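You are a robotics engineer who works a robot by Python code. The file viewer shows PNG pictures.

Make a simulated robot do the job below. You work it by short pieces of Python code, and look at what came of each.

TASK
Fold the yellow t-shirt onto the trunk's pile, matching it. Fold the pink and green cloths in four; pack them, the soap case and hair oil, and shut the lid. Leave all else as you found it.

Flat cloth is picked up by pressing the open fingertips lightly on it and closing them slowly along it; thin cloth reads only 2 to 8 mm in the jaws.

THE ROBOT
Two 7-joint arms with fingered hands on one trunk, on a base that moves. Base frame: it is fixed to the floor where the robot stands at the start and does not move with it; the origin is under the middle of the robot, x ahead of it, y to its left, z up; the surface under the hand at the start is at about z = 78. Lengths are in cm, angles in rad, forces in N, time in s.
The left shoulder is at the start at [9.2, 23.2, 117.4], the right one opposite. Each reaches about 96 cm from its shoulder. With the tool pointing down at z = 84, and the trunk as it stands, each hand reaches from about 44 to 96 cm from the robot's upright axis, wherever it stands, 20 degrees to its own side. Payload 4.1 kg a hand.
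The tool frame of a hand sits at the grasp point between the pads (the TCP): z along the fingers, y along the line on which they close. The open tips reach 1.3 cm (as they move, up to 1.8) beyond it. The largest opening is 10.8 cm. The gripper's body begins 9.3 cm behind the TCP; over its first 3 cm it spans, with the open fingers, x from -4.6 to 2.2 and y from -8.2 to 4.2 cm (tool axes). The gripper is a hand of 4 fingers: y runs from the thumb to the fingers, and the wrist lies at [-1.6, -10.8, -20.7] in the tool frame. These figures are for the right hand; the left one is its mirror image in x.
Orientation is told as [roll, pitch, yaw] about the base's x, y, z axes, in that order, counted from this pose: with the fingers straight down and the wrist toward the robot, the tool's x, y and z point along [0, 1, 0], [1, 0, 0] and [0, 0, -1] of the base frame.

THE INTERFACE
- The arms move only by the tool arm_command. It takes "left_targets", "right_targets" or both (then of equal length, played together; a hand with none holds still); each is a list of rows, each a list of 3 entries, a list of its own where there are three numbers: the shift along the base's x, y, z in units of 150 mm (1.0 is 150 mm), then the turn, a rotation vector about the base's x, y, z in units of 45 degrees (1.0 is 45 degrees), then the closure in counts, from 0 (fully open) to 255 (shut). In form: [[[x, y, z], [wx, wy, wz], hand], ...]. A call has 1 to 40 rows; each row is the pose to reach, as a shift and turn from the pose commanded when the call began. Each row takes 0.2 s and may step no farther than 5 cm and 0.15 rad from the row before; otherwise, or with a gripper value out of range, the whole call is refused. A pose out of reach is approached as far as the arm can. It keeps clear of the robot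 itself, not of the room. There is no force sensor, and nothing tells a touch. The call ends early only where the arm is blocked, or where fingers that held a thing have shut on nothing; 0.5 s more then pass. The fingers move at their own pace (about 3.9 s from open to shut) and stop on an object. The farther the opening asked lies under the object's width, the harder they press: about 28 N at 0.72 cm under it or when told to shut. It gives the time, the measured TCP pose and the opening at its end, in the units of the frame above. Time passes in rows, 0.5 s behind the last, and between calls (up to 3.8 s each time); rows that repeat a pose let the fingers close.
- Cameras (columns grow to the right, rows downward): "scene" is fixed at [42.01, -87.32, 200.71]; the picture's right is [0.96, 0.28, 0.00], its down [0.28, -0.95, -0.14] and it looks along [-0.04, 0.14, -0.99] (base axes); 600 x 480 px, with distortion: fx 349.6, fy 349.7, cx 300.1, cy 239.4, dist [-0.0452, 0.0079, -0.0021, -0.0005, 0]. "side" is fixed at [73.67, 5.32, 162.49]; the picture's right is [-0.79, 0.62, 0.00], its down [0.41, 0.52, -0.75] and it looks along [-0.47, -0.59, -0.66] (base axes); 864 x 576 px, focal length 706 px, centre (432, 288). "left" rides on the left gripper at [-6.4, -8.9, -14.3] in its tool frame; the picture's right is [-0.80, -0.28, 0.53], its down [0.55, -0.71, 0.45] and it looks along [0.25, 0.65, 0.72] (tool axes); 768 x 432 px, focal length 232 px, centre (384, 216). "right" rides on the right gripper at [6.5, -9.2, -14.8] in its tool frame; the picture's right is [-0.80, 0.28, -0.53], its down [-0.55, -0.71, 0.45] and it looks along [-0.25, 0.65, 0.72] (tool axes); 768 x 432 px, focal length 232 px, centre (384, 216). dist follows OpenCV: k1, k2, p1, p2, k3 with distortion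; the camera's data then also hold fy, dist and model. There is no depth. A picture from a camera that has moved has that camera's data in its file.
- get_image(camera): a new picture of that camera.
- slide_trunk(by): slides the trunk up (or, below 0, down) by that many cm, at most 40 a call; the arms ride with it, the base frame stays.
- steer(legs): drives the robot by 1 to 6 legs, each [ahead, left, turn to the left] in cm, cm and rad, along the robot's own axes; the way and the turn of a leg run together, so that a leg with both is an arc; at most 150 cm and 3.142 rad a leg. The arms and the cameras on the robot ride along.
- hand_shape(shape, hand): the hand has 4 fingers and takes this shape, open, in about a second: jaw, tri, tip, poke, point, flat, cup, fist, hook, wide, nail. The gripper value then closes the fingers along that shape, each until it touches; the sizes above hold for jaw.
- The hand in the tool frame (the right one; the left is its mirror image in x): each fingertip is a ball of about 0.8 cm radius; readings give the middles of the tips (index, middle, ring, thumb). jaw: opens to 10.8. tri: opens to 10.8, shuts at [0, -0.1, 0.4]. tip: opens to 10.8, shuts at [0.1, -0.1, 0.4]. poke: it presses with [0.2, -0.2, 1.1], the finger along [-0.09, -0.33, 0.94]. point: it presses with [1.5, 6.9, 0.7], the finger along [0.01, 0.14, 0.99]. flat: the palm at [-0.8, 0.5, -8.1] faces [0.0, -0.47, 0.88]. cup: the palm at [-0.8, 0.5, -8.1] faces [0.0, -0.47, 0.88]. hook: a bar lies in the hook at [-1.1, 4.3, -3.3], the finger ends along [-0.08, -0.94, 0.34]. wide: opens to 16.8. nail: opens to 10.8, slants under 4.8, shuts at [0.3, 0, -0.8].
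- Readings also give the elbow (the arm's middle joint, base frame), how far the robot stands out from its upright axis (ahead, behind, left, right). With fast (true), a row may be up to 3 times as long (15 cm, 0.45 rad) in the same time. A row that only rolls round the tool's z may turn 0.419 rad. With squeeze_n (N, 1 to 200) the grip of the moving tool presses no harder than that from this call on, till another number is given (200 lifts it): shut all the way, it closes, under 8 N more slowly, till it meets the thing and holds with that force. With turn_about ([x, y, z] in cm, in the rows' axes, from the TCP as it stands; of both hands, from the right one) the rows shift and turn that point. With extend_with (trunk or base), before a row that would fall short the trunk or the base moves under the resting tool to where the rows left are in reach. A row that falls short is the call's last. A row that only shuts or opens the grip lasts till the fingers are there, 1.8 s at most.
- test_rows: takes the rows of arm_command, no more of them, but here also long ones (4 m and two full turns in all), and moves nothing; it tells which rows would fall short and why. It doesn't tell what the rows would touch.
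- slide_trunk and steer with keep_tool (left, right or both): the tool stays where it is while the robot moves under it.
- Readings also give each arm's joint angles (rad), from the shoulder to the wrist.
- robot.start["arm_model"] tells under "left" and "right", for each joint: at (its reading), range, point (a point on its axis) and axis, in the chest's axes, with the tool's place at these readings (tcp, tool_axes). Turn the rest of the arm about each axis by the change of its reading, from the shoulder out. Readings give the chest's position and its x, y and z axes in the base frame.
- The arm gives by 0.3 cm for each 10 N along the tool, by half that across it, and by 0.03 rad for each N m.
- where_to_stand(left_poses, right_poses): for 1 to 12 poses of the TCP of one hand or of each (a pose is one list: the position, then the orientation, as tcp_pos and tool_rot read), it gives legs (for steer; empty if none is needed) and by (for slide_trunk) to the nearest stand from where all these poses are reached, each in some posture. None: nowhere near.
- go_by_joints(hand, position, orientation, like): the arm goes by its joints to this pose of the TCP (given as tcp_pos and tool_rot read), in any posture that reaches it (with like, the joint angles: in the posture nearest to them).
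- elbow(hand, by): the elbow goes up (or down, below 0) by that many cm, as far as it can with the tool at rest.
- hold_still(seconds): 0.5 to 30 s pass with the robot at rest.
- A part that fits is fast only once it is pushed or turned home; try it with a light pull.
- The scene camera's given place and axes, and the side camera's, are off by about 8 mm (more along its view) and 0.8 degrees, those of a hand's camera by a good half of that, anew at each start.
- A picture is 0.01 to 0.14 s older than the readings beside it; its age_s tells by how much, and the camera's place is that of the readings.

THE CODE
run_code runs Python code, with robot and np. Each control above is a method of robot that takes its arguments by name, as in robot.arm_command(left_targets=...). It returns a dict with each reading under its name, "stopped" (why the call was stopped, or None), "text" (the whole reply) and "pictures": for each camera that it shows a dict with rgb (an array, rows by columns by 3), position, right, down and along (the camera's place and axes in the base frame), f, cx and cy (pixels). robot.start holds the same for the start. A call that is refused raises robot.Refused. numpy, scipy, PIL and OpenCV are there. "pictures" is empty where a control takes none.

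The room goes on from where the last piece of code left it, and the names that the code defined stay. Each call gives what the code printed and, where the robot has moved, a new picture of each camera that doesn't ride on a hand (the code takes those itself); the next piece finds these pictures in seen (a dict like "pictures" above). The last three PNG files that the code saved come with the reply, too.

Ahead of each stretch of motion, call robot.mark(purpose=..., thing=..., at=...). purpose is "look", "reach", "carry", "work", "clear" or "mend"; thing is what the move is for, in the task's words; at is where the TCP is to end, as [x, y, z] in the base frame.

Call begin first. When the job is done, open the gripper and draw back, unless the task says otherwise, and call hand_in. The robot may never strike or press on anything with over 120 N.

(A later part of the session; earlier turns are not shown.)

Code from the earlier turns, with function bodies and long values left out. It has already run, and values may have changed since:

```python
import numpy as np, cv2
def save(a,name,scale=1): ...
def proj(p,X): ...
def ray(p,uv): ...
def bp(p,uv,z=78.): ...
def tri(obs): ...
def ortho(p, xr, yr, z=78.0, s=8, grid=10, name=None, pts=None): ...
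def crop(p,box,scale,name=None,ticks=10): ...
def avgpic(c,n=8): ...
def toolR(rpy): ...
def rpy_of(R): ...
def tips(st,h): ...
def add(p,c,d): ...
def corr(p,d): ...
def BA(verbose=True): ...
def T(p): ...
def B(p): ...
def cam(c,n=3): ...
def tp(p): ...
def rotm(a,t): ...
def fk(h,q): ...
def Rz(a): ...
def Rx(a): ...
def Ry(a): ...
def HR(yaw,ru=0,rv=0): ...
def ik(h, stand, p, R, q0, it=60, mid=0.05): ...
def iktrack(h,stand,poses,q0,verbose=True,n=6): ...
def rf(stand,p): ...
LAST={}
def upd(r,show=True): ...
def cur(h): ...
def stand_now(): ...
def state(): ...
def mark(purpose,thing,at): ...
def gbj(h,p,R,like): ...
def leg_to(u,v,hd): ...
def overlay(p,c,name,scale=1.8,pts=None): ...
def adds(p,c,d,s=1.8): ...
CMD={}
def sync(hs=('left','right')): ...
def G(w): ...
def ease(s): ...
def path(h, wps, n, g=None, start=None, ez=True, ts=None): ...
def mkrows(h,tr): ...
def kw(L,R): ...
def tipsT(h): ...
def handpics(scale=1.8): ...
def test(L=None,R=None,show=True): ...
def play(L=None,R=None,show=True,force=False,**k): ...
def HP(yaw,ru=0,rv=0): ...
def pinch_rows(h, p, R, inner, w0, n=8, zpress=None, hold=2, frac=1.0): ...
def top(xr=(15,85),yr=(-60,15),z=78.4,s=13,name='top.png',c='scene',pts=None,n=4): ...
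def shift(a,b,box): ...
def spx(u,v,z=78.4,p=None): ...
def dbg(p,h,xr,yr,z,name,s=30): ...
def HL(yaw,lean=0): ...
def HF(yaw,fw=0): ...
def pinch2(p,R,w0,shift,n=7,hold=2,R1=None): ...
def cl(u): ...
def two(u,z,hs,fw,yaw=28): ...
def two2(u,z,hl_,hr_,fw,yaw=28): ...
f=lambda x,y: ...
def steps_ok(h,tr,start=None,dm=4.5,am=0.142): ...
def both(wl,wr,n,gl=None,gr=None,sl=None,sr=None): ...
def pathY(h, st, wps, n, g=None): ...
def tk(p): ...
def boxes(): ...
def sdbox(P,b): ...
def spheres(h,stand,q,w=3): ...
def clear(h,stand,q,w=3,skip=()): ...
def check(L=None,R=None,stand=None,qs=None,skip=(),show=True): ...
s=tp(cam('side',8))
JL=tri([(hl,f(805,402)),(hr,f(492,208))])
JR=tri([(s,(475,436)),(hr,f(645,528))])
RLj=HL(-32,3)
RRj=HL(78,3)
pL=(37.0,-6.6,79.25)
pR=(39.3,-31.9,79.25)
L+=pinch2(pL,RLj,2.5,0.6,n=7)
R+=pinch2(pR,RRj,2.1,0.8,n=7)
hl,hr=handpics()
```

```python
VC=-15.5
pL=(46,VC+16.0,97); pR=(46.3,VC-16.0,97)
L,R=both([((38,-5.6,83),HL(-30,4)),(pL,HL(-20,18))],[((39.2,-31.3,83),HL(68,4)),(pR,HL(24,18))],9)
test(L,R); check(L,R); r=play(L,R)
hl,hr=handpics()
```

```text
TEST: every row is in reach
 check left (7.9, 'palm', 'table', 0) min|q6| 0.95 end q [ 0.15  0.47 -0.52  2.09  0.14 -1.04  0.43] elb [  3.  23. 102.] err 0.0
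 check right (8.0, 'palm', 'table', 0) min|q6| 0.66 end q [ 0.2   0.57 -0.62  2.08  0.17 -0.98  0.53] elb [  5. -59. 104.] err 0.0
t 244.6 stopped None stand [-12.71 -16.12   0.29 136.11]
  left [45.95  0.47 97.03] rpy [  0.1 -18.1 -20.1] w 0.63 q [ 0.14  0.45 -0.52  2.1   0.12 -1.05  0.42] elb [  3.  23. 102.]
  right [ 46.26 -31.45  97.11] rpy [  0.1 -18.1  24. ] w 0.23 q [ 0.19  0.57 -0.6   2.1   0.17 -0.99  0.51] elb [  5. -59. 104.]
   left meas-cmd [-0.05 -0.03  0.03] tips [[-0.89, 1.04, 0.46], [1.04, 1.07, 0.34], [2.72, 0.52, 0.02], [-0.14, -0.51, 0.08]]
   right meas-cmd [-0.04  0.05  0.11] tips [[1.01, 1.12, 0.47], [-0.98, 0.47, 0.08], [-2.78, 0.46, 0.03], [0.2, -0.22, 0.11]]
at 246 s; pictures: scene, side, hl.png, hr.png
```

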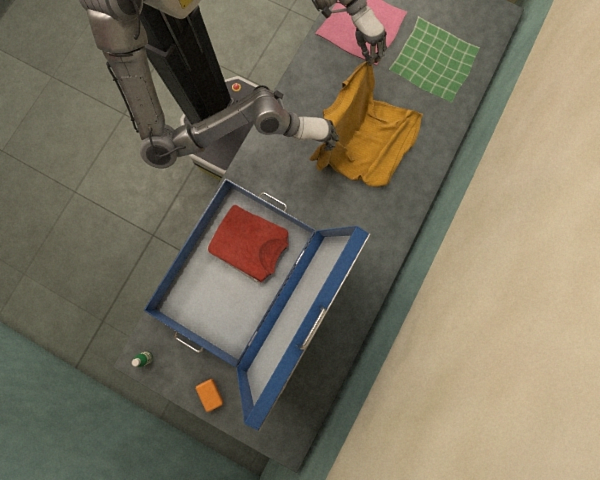

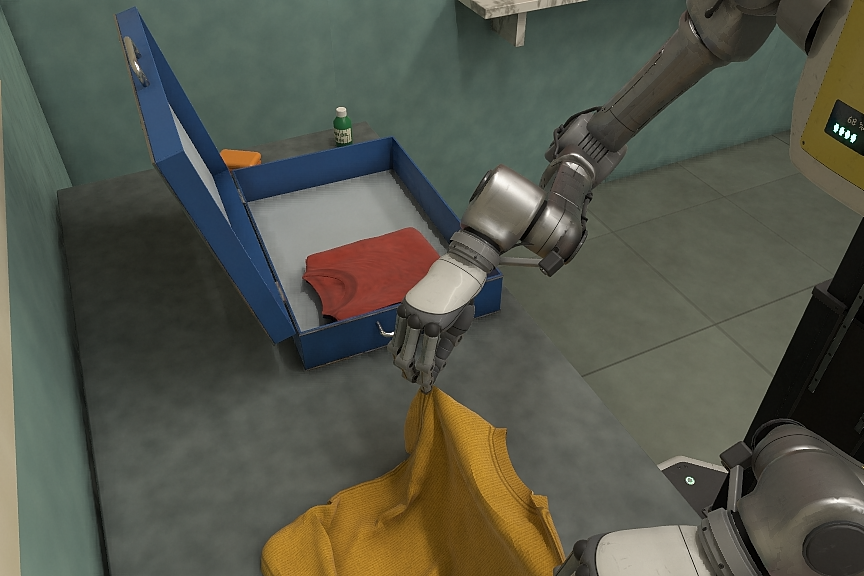

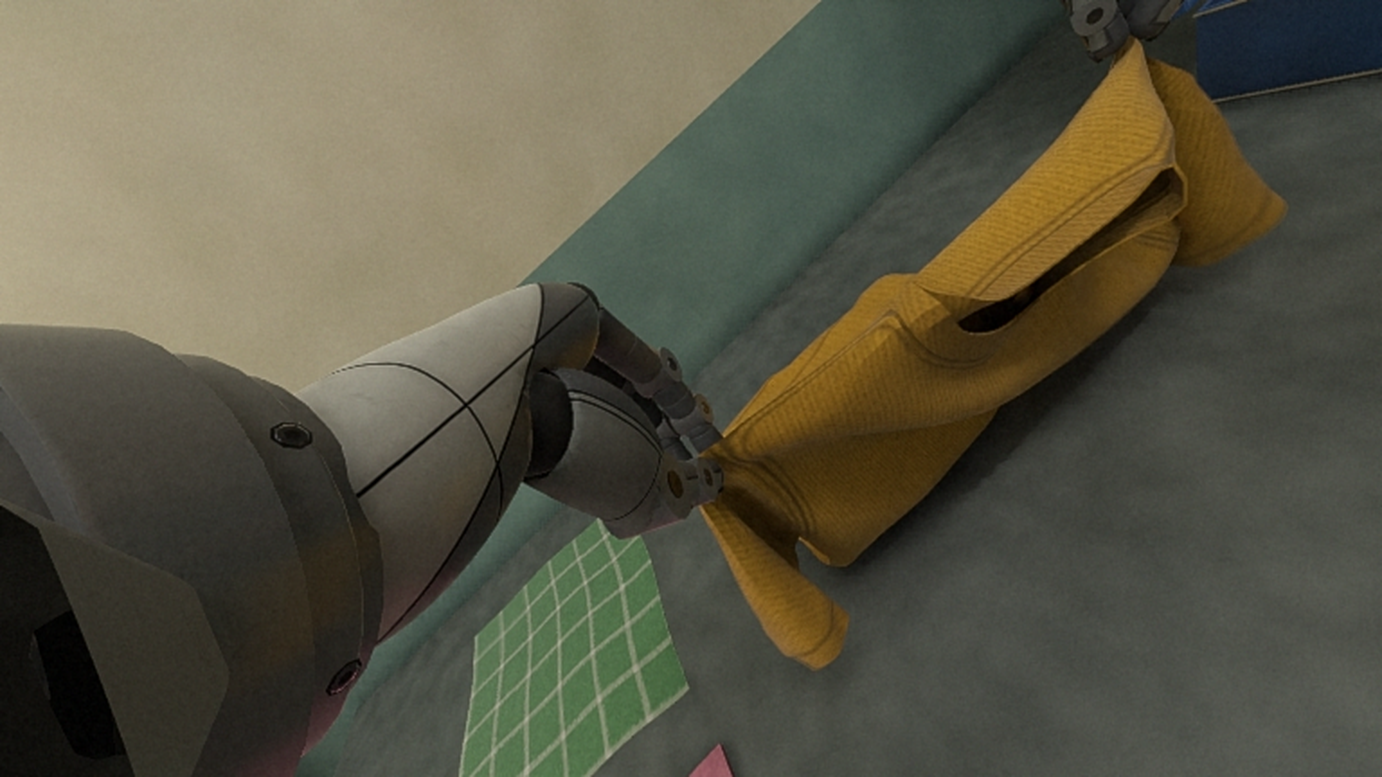

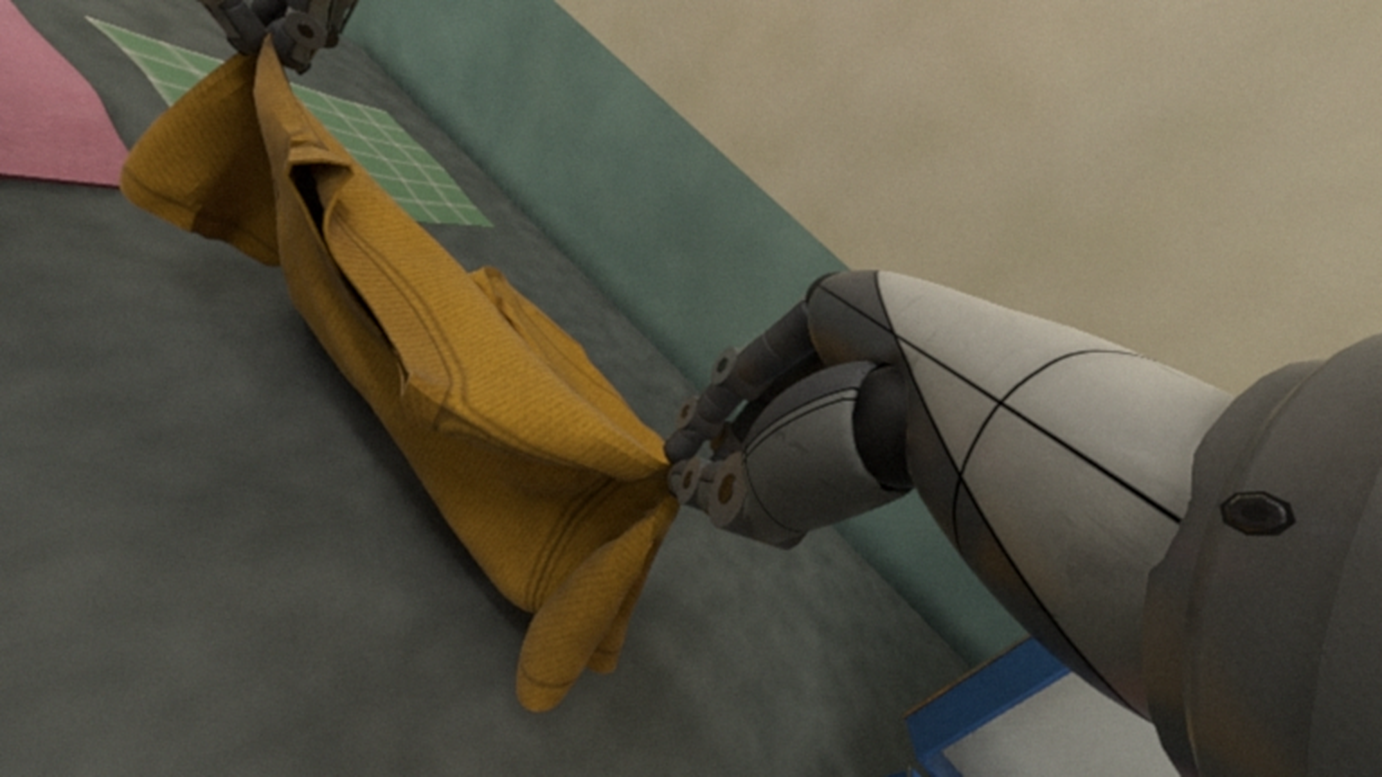

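```python
pL=(64,VC+16.2,120); pR=(64,VC-16.2,120)
L,R=both([((54,VC+16.1,108),HL(-24,28)),(pL,HL(-28,38))],[((54,VC-16.1,108),HL(26,28)),(pR,HL(28,38))],9)
test(L,R); check(L,R); r=play(L,R)
hl,hr=handpics()
sc=tp(cam('scene',4)); crop(sc,(320,20,490,210),5.5,'c1.png',10)
```

```text
TEST: every row is in reach
 check left (19.8, 'elbow', 'table', 2) min|q6| 0.85 end q [ 0.62  0.58 -0.36  1.86  0.55 -0.85  0.3 ] elb [ 20.  25. 112.] err 0.0
 check right (15.4, 'elbow', 'front', 3) min|q6| 0.80 end q [ 0.65  0.63 -0.46  1.86  0.49 -0.8   0.43] elb [ 20. -59. 114.] err 0.0
t 250.5 stopped None stand [-12.71 -16.12   0.29 136.11]
  left [ 63.97   0.75 120.01] rpy [  0.1 -37.9 -28. ] w 0.06 q [ 0.62  0.57 -0.36  1.89  0.53 -0.87  0.31] elb [ 20.  25. 112.]
  right [ 63.95 -31.66 120.09] rpy [  0.1 -38.1  27.8] w 0.17 q [ 0.64  0.64 -0.44  1.89  0.49 -0.82  0.43] elb [ 20. -59. 113.]
   left meas-cmd [-0.03  0.05  0.01] tips [[-0.95, 0.95, 0.57], [1.03, 0.43, 0.24], [2.7, 0.35, -0.02], [-0.19, -0.33, 0.27]]
   right meas-cmd [-0.05  0.04  0.09] tips [[1.01, 1.12, 0.47], [-0.98, 0.47, 0.08], [-2.78, 0.46, 0.03], [0.2, -0.22, 0.11]]
at 252 s; pictures: scene, side, hl.png, hr.png, c1.png
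```

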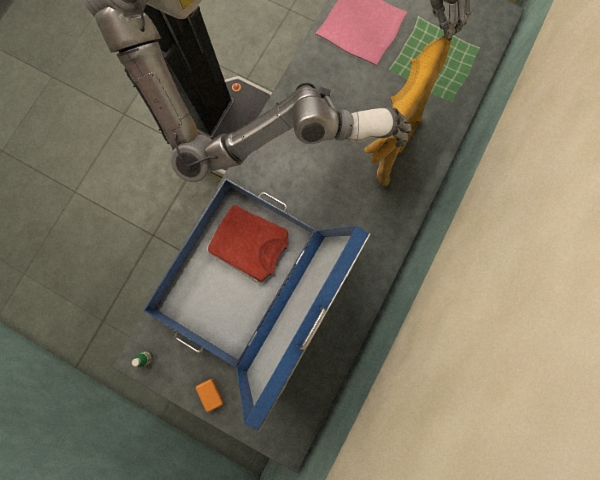

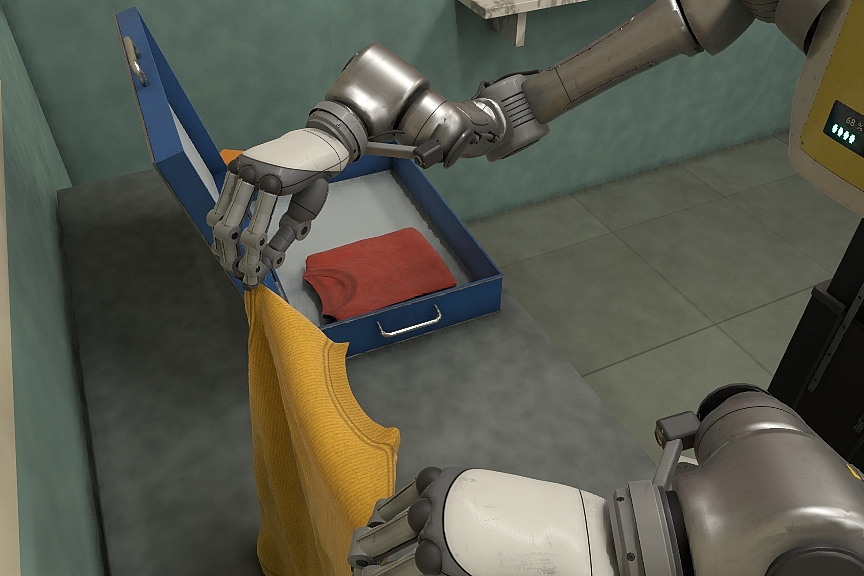

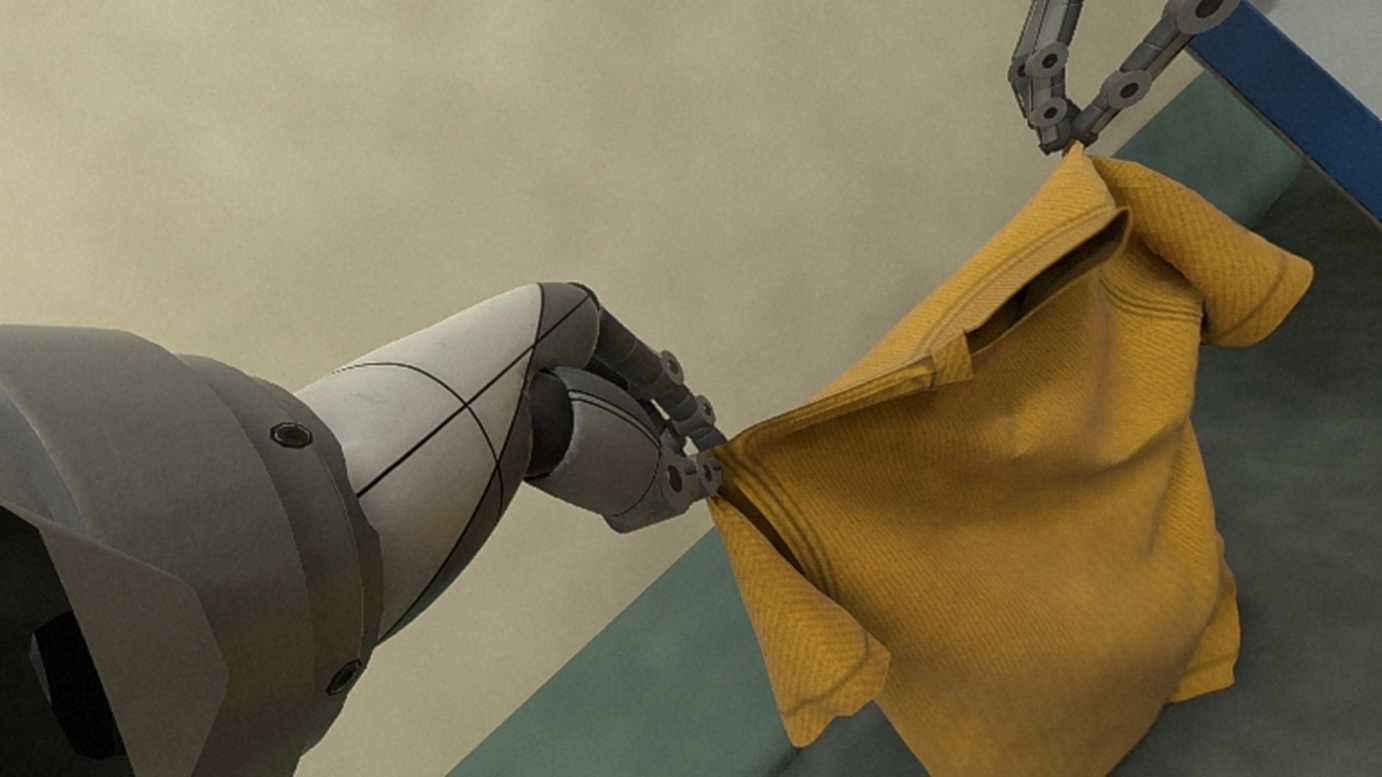

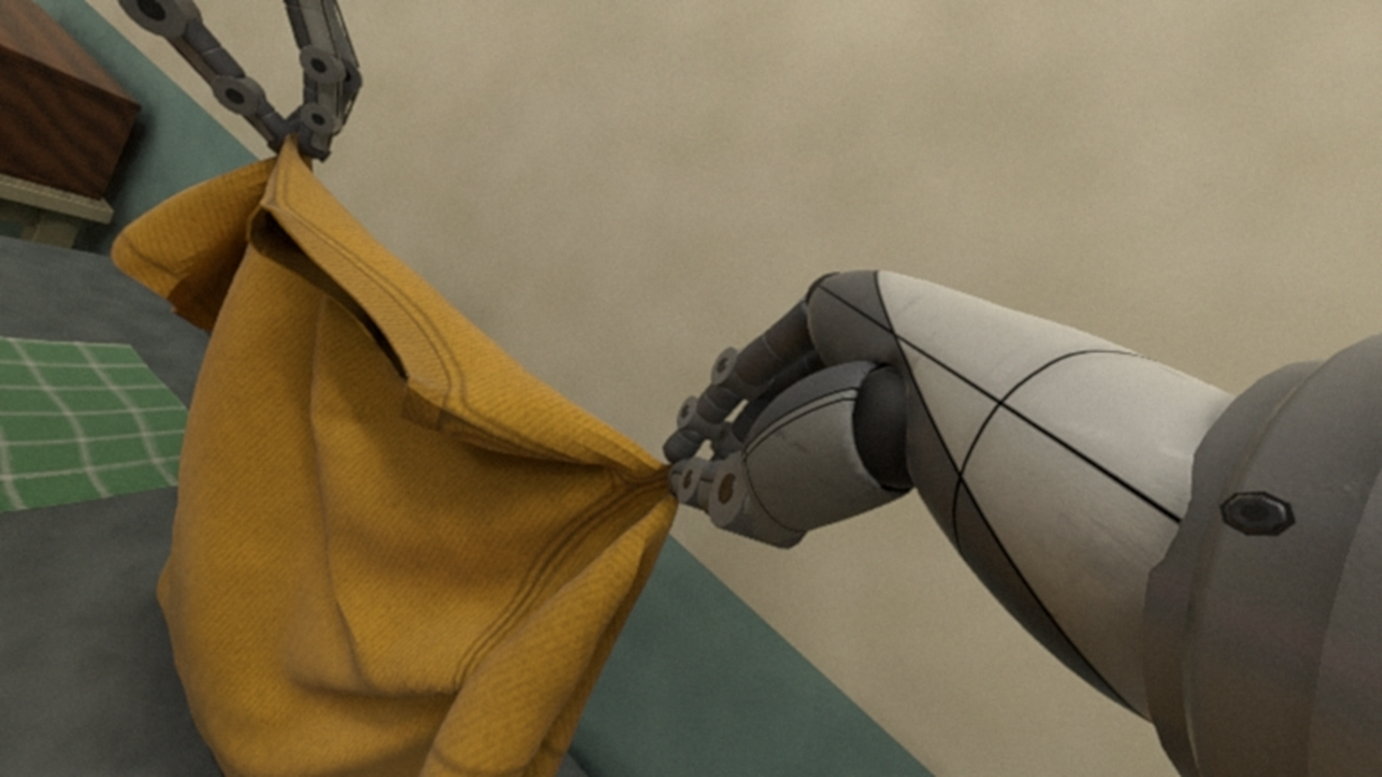

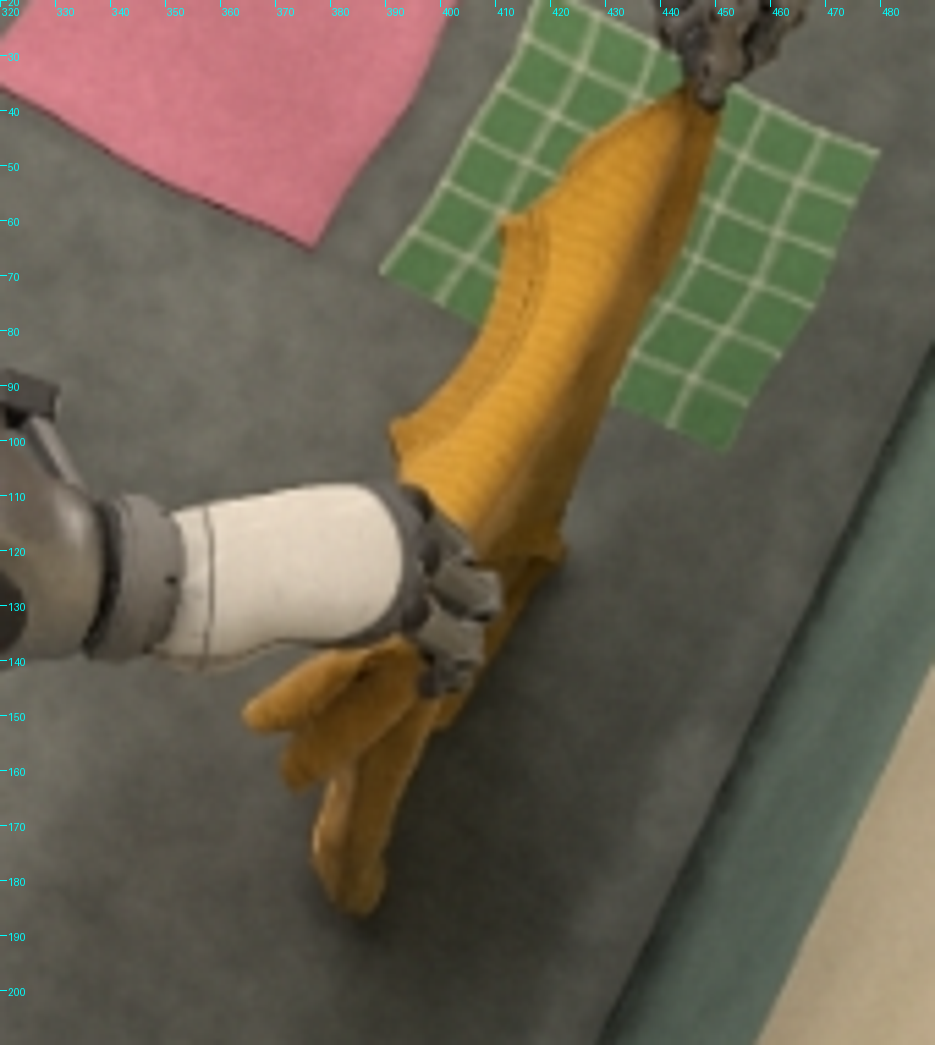

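```python
w=16.5
pL=np.array((25.3,VC+w,80.4)); pR=np.array((25.3,VC-w,80.4))
def wp(sg): return [((58.5,VC+sg*w,115.5),HL(-sg*28,36)),((41,VC+sg*w,98.5),HL(-sg*30,26)),((29.5,VC+sg*w,86),HL(-sg*32,18)),((25.3,VC+sg*w,80.4),HL(-sg*32,16))]
L,R=both(wp(1),wp(-1),18)
test(L,R); check(L,R); r=play(L,R)
hl,hr=handpics()
top((15,78),(-45,12),78.4,15)
```

```text
TEST: every row is in reach
 check left (7.5, 'palm', 'table', 17) min|q6| 0.54 end q [-0.38  0.51 -0.6   2.06  0.1  -0.54  0.11] elb [-18.  24. 104.] err 0.0
 check right (7.5, 'palm', 'table', 17) min|q6| 0.52 end q [-0.35  0.53 -0.68  2.03 -0.05 -0.52  0.29] elb [-17. -58. 104.] err 0.0
t 256.8 stopped None stand [-12.71 -16.12   0.29 136.11]
  left [25.29  0.99 80.48] rpy [  0.2 -16.1 -32.1] w 0.04 q [-0.38  0.5  -0.61  2.06  0.07 -0.54  0.13] elb [-18.  24. 103.]
  right [ 25.3  -32.05  80.5 ] rpy [  0.2 -16.2  31.9] w 0.19 q [-0.36  0.54 -0.67  2.04 -0.03 -0.51  0.27] elb [-17. -57. 104.]
   left meas-cmd [-0.01 -0.01  0.08] tips [[-0.95, 0.95, 0.57], [0.97, 0.27, 0.23], [2.7, 0.35, -0.02], [-0.19, -0.33, 0.27]]
   right meas-cmd [ 0.   -0.05  0.1 ] tips [[1.01, 1.12, 0.47], [-0.98, 0.47, 0.08], [-2.78, 0.46, 0.03], [0.21, -0.08, 0.13]]
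at 257 s; pictures: scene, side, hl.png, hr.png, top.png
```

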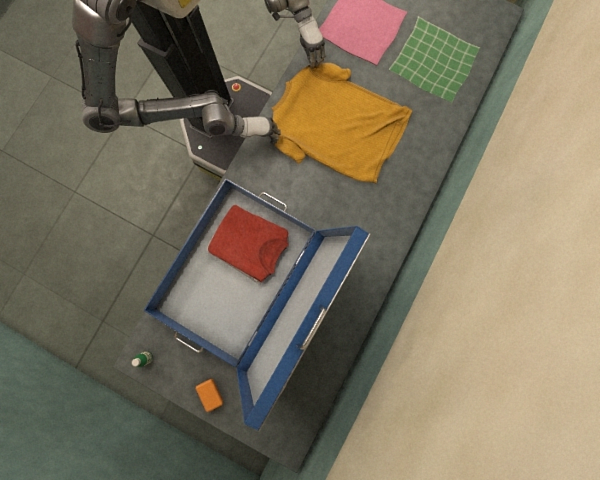

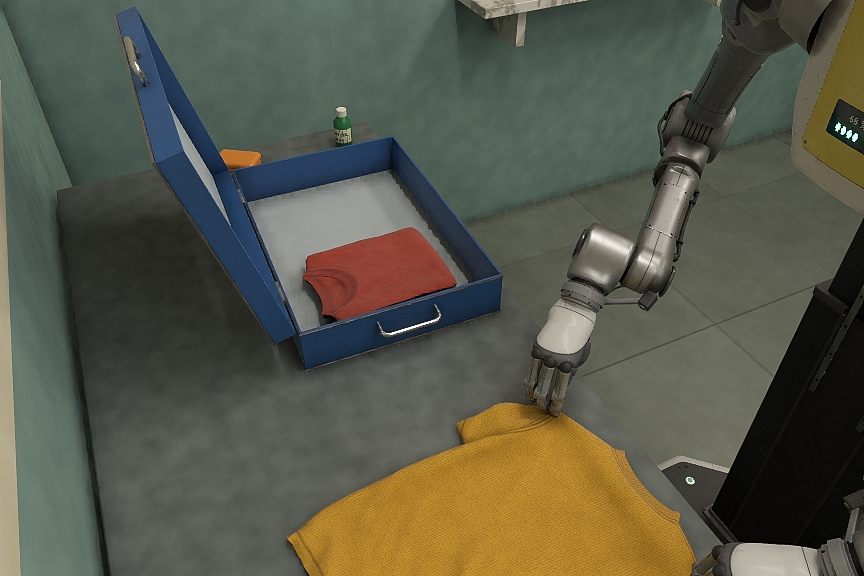

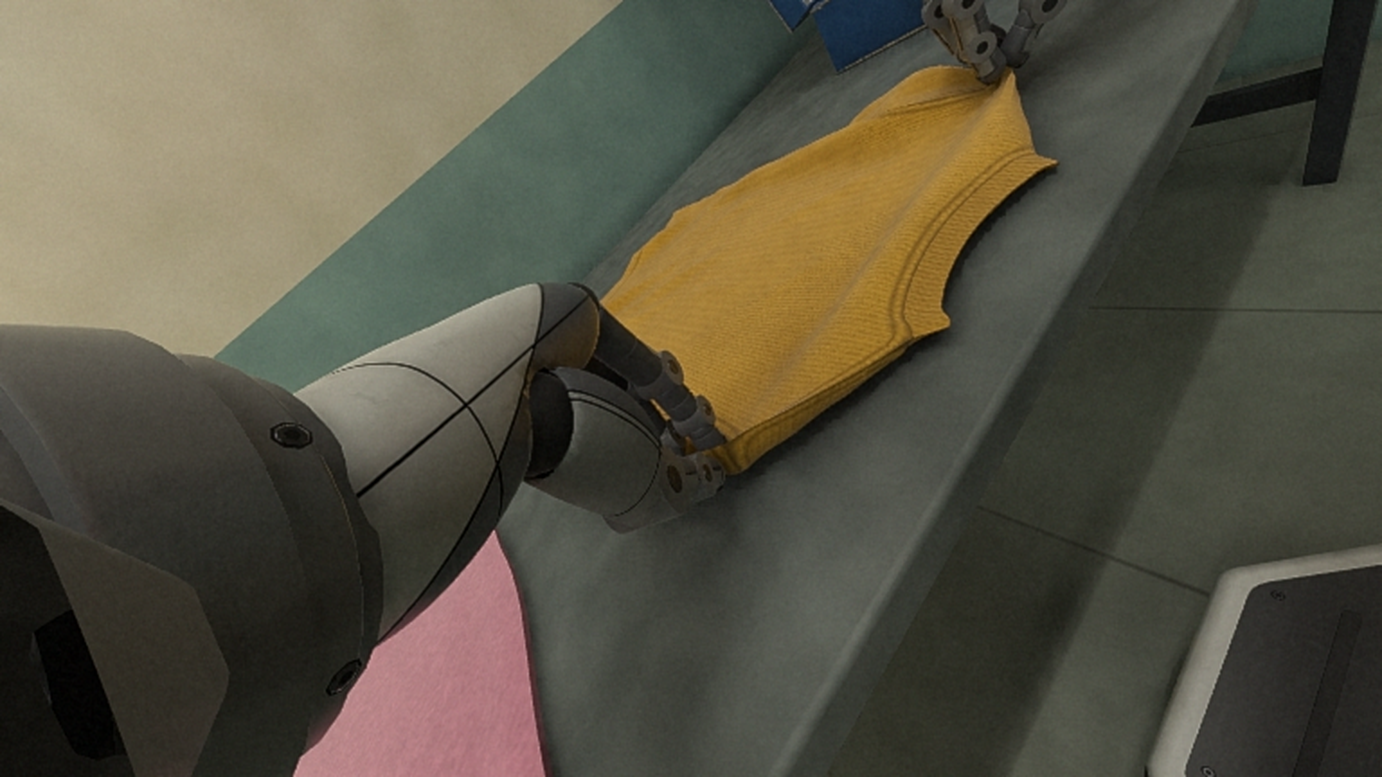

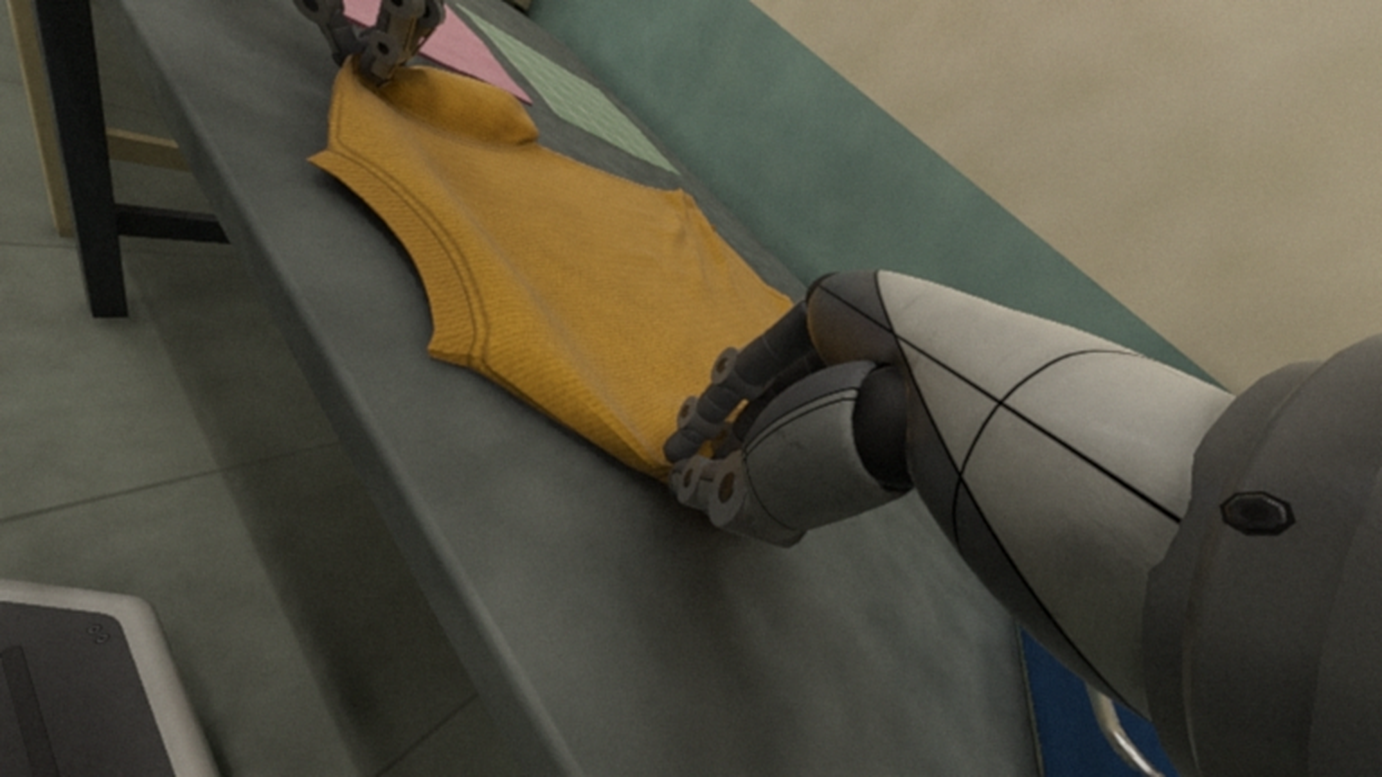

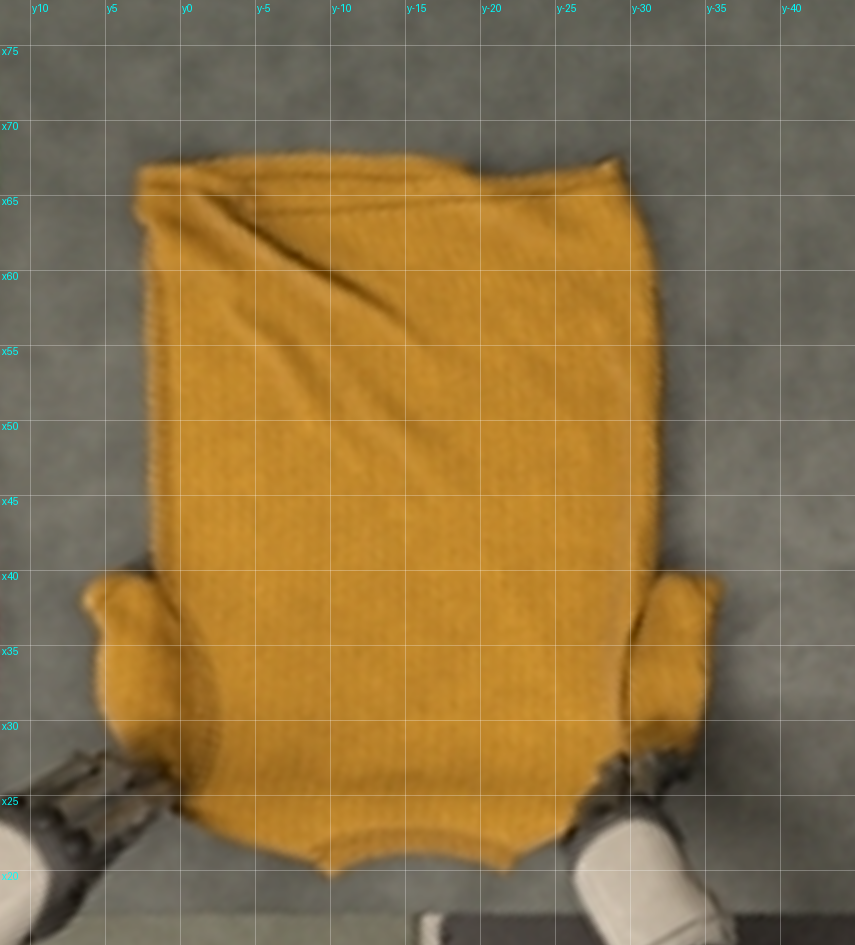

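```python
import linecache
ks=[k for k in linecache.cache if not k.startswith('/')]
print(ks[:5],len(ks))
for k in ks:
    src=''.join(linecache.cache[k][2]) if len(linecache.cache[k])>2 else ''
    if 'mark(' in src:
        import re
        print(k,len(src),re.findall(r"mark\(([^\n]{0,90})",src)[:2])
```

```text
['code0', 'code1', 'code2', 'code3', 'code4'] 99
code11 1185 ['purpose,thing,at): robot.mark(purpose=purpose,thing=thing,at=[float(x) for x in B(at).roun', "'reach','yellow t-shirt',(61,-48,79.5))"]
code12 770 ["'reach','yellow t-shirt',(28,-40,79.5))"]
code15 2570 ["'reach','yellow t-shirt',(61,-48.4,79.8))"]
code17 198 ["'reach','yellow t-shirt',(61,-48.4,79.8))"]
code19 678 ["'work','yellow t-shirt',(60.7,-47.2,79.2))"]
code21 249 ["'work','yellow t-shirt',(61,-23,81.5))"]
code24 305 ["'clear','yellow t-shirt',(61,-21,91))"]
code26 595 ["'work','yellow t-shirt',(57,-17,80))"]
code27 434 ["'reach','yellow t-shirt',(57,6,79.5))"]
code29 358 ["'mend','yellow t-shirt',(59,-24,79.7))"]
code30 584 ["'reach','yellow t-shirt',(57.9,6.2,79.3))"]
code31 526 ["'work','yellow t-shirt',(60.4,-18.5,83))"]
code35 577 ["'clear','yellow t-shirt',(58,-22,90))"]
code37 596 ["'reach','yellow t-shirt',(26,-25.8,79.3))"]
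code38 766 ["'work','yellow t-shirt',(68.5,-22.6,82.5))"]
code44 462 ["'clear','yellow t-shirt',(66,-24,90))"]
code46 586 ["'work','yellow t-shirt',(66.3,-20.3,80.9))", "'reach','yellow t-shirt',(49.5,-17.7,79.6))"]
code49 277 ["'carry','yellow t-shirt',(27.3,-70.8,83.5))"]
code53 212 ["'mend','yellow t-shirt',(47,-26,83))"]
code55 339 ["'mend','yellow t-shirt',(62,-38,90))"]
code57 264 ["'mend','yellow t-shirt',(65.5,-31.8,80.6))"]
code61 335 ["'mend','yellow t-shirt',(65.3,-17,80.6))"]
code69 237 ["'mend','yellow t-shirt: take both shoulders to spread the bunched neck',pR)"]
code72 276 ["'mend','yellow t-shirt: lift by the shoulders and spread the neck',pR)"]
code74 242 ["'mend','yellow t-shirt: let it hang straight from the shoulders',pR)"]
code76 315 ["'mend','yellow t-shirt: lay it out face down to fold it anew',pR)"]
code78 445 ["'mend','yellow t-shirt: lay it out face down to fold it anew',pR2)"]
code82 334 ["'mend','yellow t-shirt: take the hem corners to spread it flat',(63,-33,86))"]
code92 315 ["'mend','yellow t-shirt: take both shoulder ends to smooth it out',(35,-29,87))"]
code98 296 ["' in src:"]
at 257 s; pictures: none, as the robot has not moved
```

```python
def armdist(stand,qL,qR):
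    A=spheres('left',stand,qL); Bq=spheres('right',stand,qR); best=(99,)
    for a in A:
        for b in Bq:
            d=np.linalg.norm(a[1]-b[1])-a[2]-b[2]
            if d<best[0]: best=(round(float(d),1),a[0],b[0])
    return best
np.set_printoptions(precision=2,suppress=True,linewidth=160)
VC=-15.6
for stand in [(-1.5,VC,0,136)]:
  for sg,far,near in((1,'left','right'),(-1,'right','left')):
    V=lambda d:VC+sg*d
    F=[((64.8,V(16.5),79.2),HL(-sg*85,2)),((64.8,V(13),83.5),HL(-sg*85,-10)),((64.8,V(9),85),HL(-sg*85,-24)),((64.8,V(3),81.3),HL(-sg*85,-45))]
    N=[((37.5,V(19.5),79.4),HL(sg*10,0)),((33,V(22),87),HL(sg*55,8)),((32,V(10),92),HL(sg*85,16)),((32,V(-5.5),82.5),HL(sg*108,35))]
    a=iktrack(far,stand,F,LAST[far+'_joint angles']); b=iktrack(near,stand,N,LAST[near+'_joint angles'])
    for x,y in zip(a,b):
        qs={far:x[0],near:y[0]}; print('   ',armdist(stand,qs['left'],qs['right']),clear(far,stand,x[0]),clear(near,stand,y[0]))
```

```text
left [64.8  0.9 79.2] err 0.00 margin 0.95 q [ 0.88  0.56 -1.16  0.99  1.87 -0.87 -1.29] elbow [ 37.  22. 117.]
left [64.8 -2.6 83.5] err 0.00 margin 0.99 q [ 1.    0.59 -1.34  1.22  1.6  -0.85 -0.82] elbow [ 40.  21. 121.]
left [64.8 -6.6 85. ] err 0.00 margin 0.85 q [ 1.11  0.45 -1.46  1.19  1.42 -0.99 -0.54] elbow [ 42.  15. 122.]
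left [ 64.8 -12.6  81.3] err 0.64 margin 0.23 q [ 1.18 -0.18 -1.69  0.26  1.55 -1.15 -0.75] elbow [ 38.  -8. 119.]
right [37.5  3.9 79.4] err 0.00 margin 0.02 q [-0.13 -0.38 -0.94  1.29 -0.8  -1.08  0.89] elbow [  4. -23. 101.]
right [33.   6.4 87. ] err 0.00 margin 0.32 q [ 0.07 -0.08 -1.19  1.76 -0.17 -1.1   0.28] elbow [  9. -34.  98.]
right [32.  -5.6 92. ] err 0.00 margin 0.31 q [ 0.31  0.44 -1.17  2.2   0.54 -0.94 -0.08] elbow [ 19. -53. 102.]
right [ 32.  -21.1  82.5] err 0.00 margin 0.73 q [ 0.41  0.78 -1.09  1.79  2.13 -0.82 -1.66] elbow [ 22. -64. 111.]
    (14.6, 'elbow', 'wrist') (7.0, 'palm', 'table') (7.2, 'palm', 'table')
    (17.6, 'elbow', 'palm') (11.3, 'palm', 'table') (14.2, 'elbow', 'table')
    (18.4, 'fore', 'palm') (12.3, 'palm', 'table') (9.0, 'elbow', 'tleft')
    (15.4, 'wrist', 'wrist') (7.1, 'palm', 'table') (7.9, 'palm', 'table')
right [ 64.8 -32.1  79.2] err 0.00 margin 0.88 q [ 0.93  0.57 -1.27  0.97  1.99 -0.81 -1.32] elbow [ 38. -53. 118.]
right [ 64.8 -28.6  83.5] err 0.00 margin 0.99 q [ 1.07  0.59 -1.47  1.22  1.71 -0.76 -0.82] elbow [ 41. -52. 123.]
right [ 64.8 -24.6  85. ] err 0.00 margin 0.85 q [ 1.18  0.44 -1.58  1.19  1.52 -0.91 -0.53] elbow [ 43. -46. 124.]
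right [ 64.8 -18.6  81.3] err 0.82 margin 0.21 q [ 1.18 -0.19 -1.7   0.25  1.56 -1.14 -0.75] elbow [ 37. -23. 119.]
left [ 37.5 -35.1  79.4] err 0.00 margin 0.02 q [-0.15 -0.38 -0.93  1.3  -0.81 -1.07  0.87] elbow [  3.  -8. 101.]
left [ 33.  -37.6  87. ] err 0.00 margin 0.32 q [ 0.05 -0.08 -1.18  1.77 -0.17 -1.1   0.26] elbow [ 9.  2. 98.]
left [ 32.  -25.6  92. ] err 0.00 margin 0.30 q [ 0.29  0.44 -1.15  2.21  0.55 -0.96 -0.11] elbow [ 19.  21. 102.]
left [ 32.  -10.1  82.5] err 0.00 margin 0.72 q [ 0.39  0.79 -1.07  1.79  2.12 -0.84 -1.65] elbow [ 21.  32. 110.]
    (15.6, 'finger', 'cam') (7.0, 'palm', 'table') (7.2, 'palm', 'table')
    (18.4, 'finger', 'cam') (11.3, 'palm', 'table') (14.0, 'finger', 'tleft')
    (18.9, 'palm', 'fore') (12.3, 'palm', 'table') (16.4, 'elbow', 'table')
    (15.4, 'wrist', 'wrist') (7.1, 'palm', 'table') (7.9, 'palm', 'table')
at 257 s; pictures: none, as the robot has not moved
```

```python
def evalfold(stand,sg,far,near,v=True):
    V=lambda d:VC+sg*d
    F=[((64.8,V(16.5),79.2),HL(-sg*85,2)),((64.8,V(9),85),HL(-sg*83,-22)),((64.8,V(3),81.3),HL(-sg*82,-40))]
    N=[((37,V(20),79.4),HL(sg*40,0)),((33,V(22),87),HL(sg*62,8)),((32,V(10),92),HL(sg*85,16)),((32,V(-5.5),82.5),HL(sg*108,35))]
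    a=iktrack(far,stand,F,LAST[far+'_joint angles'],v); b=iktrack(near,stand,N,LAST[near+'_joint angles'],v)
    return min(x[2] for x in a),min(x[2] for x in b),min(min(clear(far,stand,x[0]) for x in a),min(clear(near,stand,x[0]) for x in b))
for st in [(0,-10,0,131),(0,-8,-5,131),(1,-8,-5,134),(1,-6,-10,134),(1.3,-10,0,136),(1.3,-7,-7,136),(0,-12,0,130)]:
    print(st,evalfold(st,1,'left','right',False))
    st2=(st[0],2*VC-st[1],-st[2],st[3]); print(st2,evalfold(st2,-1,'right','left',False))
```

```text
(0, -10, 0, 131) (np.float64(0.41250951809196296), np.float64(0.08737717089533081), (6.1, 'elbow', 'tleft'))
(0, -21.2, 0, 131) (np.float64(0.3926104795868123), np.float64(0.07839474441668992), (6.6, 'fore', 'lid'))
(0, -8, -5, 131) (np.float64(0.5254012629176258), np.float64(0.10683274856086244), (7.0, 'palm', 'table'))
(0, -23.2, 5, 131) (np.float64(0.5117785722929666), np.float64(0.09850198314037373), (5.7, 'fore', 'lid'))
(1, -8, -5, 134) (np.float64(0.49019506139712504), np.float64(0.15381002642081443), (7.0, 'palm', 'table'))
(1, -23.2, 5, 134) (np.float64(0.4725505099466064), np.float64(0.14413435606506164), (5.8, 'fore', 'lid'))
(1, -6, -10, 134) (np.float64(0.5911132857516869), np.float64(0.17464967738665127), (7.0, 'palm', 'table'))
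(1, -25.2, 10, 134) (np.float64(0.5782866352913705), np.float64(0.16582591031075022), (4.8, 'fore', 'lid'))
(1.3, -10, 0, 136) (np.float64(0.30335665629601527), np.float64(0.18137095695346073), (7.0, 'palm', 'table'))
(1.3, -21.2, 0, 136) (np.float64(0.2571348297851068), np.float64(0.17004993861661388), (7.0, 'palm', 'table'))
(1.3, -7, -7, 136) (np.float64(0.48380326539330676), np.float64(0.2002742831619546), (7.0, 'palm', 'table'))
(1.3, -24.2, 7, 136) (np.float64(0.46383163803693594), np.float64(0.19012262562768178), (5.6, 'fore', 'lid'))
(0, -12, 0, 130) (np.float64(0.5071034628468959), np.float64(0.09551446730330992), (4.3, 'elbow', 'front'))
(0, -19.2, 0, 130) (np.float64(0.4915758046804684), np.float64(0.08641385853070327), (6.8, 'fore', 'lid'))
at 257 s; pictures: none, as the robot has not moved
```

```python
(pl,Rl),(pr,Rr)=CMD['left'],CMD['right']
mark('clear','yellow t-shirt',pr+[4,3,8])
L=[(pl+[0,0,-.4],Rl,255),(pl+[0,0,-.5],Rl,G(1.2)),(pl+[0,0,-.2],Rl,G(2.2))]; R=[(pr+[0,0,-.4],Rr,255),(pr+[0,0,-.5],Rr,G(1.2)),(pr+[0,0,-.2],Rr,G(2.2))]
L2,R2=both([(pl+[-.5,.5,3],HL(-34,10)),((34,0,88),HL(-52,3)),((48,-2,87),HL(-72,0))],[(pr+[-.5,-.5,3],HL(33,10)),((26,-24,88),HL(40,3)),((23.5,-13,88),HL(45,0))],12,gl=G(2.4),gr=G(2.4),sl=L[-1][:2],sr=R[-1][:2])
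L+=L2;R+=R2
test(L,R); check(L,R); r=play(L,R)
top((15,78),(-45,12),78.4,15)
```

```text
TEST: every row is in reach
 check left (7.0, 'palm', 'table', 1) min|q6| 0.52 end q [ 0.62  0.7  -0.89  1.64  1.21 -0.93 -0.5 ] elb [ 18.  28. 113.] err 0.0
 check right (7.0, 'palm', 'table', 1) min|q6| 0.51 end q [ 0.04  0.26 -1.05  2.15 -0.05 -1.32  0.35] elb [ -2. -48.  99.] err 0.0
t 260.9 stopped None stand [-12.71 -16.12   0.29 136.09]
  left [47.96 -1.94 87.03] rpy [  0.   -0.1 -71.7] w 2.16 q [ 0.59  0.68 -0.86  1.67  1.17 -0.96 -0.48] elb [ 18.  28. 112.]
  right [ 23.48 -13.08  88.02] rpy [ 0.  0. 45.] w 2.35 q [ 0.03  0.28 -1.05  2.17 -0.05 -1.32  0.34] elb [ -3. -48.  99.]
   left meas-cmd [-0.04  0.06  0.03] tips [[-0.84, 1.92, 0.53], [1.04, 1.96, 0.46], [2.75, 2.01, 0.03], [0.05, -2.1, 0.3]]
   right meas-cmd [-0.02 -0.08  0.02] tips [[0.81, 1.96, 0.45], [-0.98, 1.95, 0.43], [-2.8, 2.08, 0.04], [-0.09, -2.01, 0.3]]
at 261 s; pictures: scene, side, top.png
```

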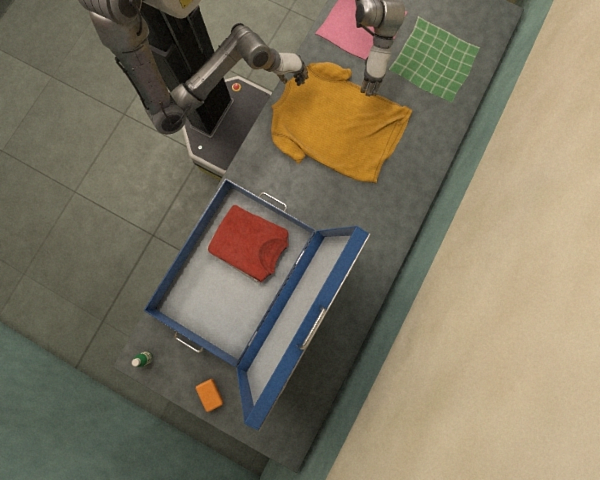

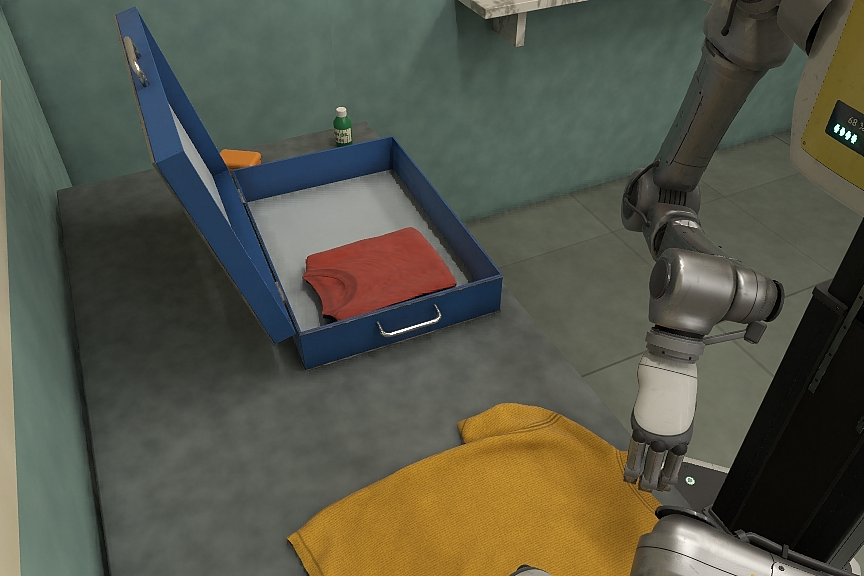

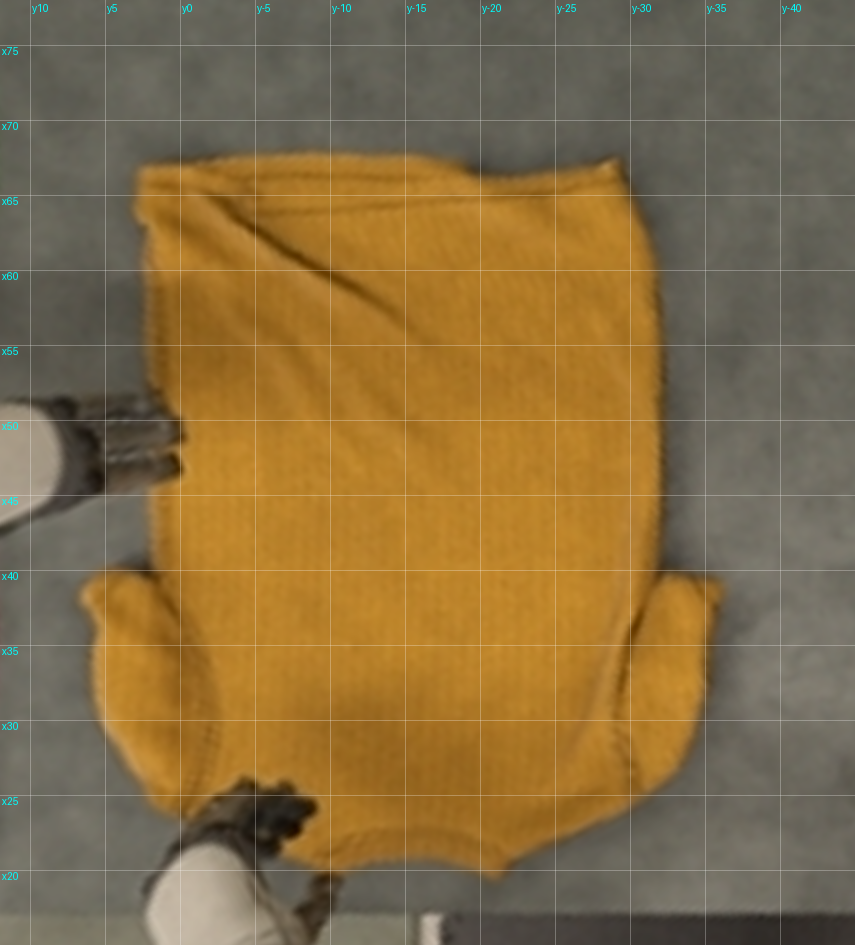

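```python
mark('reach','yellow t-shirt: left hem corner and left sleeve',(37,4.5,79.4))
upd(robot.steer(legs=[leg_to(0,-9,-5)])); sync()
L,R=both([((64.6,1.0,84),HL(-85,2))],[((38.5,2,86.5),HL(42,0)),((39,6,85.5),HL(42,0))],6)
test(L,R); check(L,R); r=play(L,R)
hl,hr=handpics()
dbg(hl,'left',(52,72),(-10,10),78.6,'dl.png',40)
```

```text
t 262.8 stopped None stand [  0.02  -9.02  -4.63 136.09]
  left [61.82 -0.32 86.95] rpy [ -0.1  -0.1 -77.4] w 2.16 q [ 0.6   0.68 -0.86  1.66  1.19 -0.96 -0.5 ] elb [ 34.  32. 112.]
  right [36.45 -9.16 87.98] rpy [ 0.   0.  39.8] w 2.35 q [ 0.03  0.28 -1.05  2.17 -0.05 -1.32  0.34] elb [  7. -41.  99.]
TEST: every row is in reach
 check left (11.8, 'palm', 'table', 5) min|q6| 0.96 end q [ 0.67  0.62 -0.85  1.38  1.44 -0.98 -0.9 ] elb [ 36.  29. 113.] err 0.0
 check right (13.3, 'palm', 'table', 5) min|q6| 1.25 end q [ 0.16 -0.05 -1.16  1.73 -0.13 -1.25  0.43] elb [ 13. -29.  99.] err 0.0
t 265.1 stopped None stand [  0.03  -9.03  -4.63 136.08]
  left [64.47  0.89 84.08] rpy [  0.1  -2.  -85.1] w 2.16 q [ 0.66  0.63 -0.85  1.42  1.41 -0.97 -0.86] elb [ 36.  30. 113.]
  right [38.87  6.02 85.55] rpy [ 0.1 -0.2 41.8] w 2.35 q [ 0.19 -0.02 -1.19  1.77 -0.13 -1.25  0.48] elb [ 14. -30.  99.]
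   left meas-cmd [-0.13 -0.11  0.08] tips [[-0.84, 1.92, 0.53], [1.04, 1.96, 0.46], [2.75, 2.01, 0.03], [0.05, -2.1, 0.3]]
   right meas-cmd [-0.13  0.02  0.05] tips [[0.81, 1.96, 0.45], [-0.98, 1.95, 0.43], [-2.8, 2.08, 0.04], [-0.09, -2.01, 0.3]]
at 265 s; pictures: scene, side, hl.png, hr.png, dl.png
```

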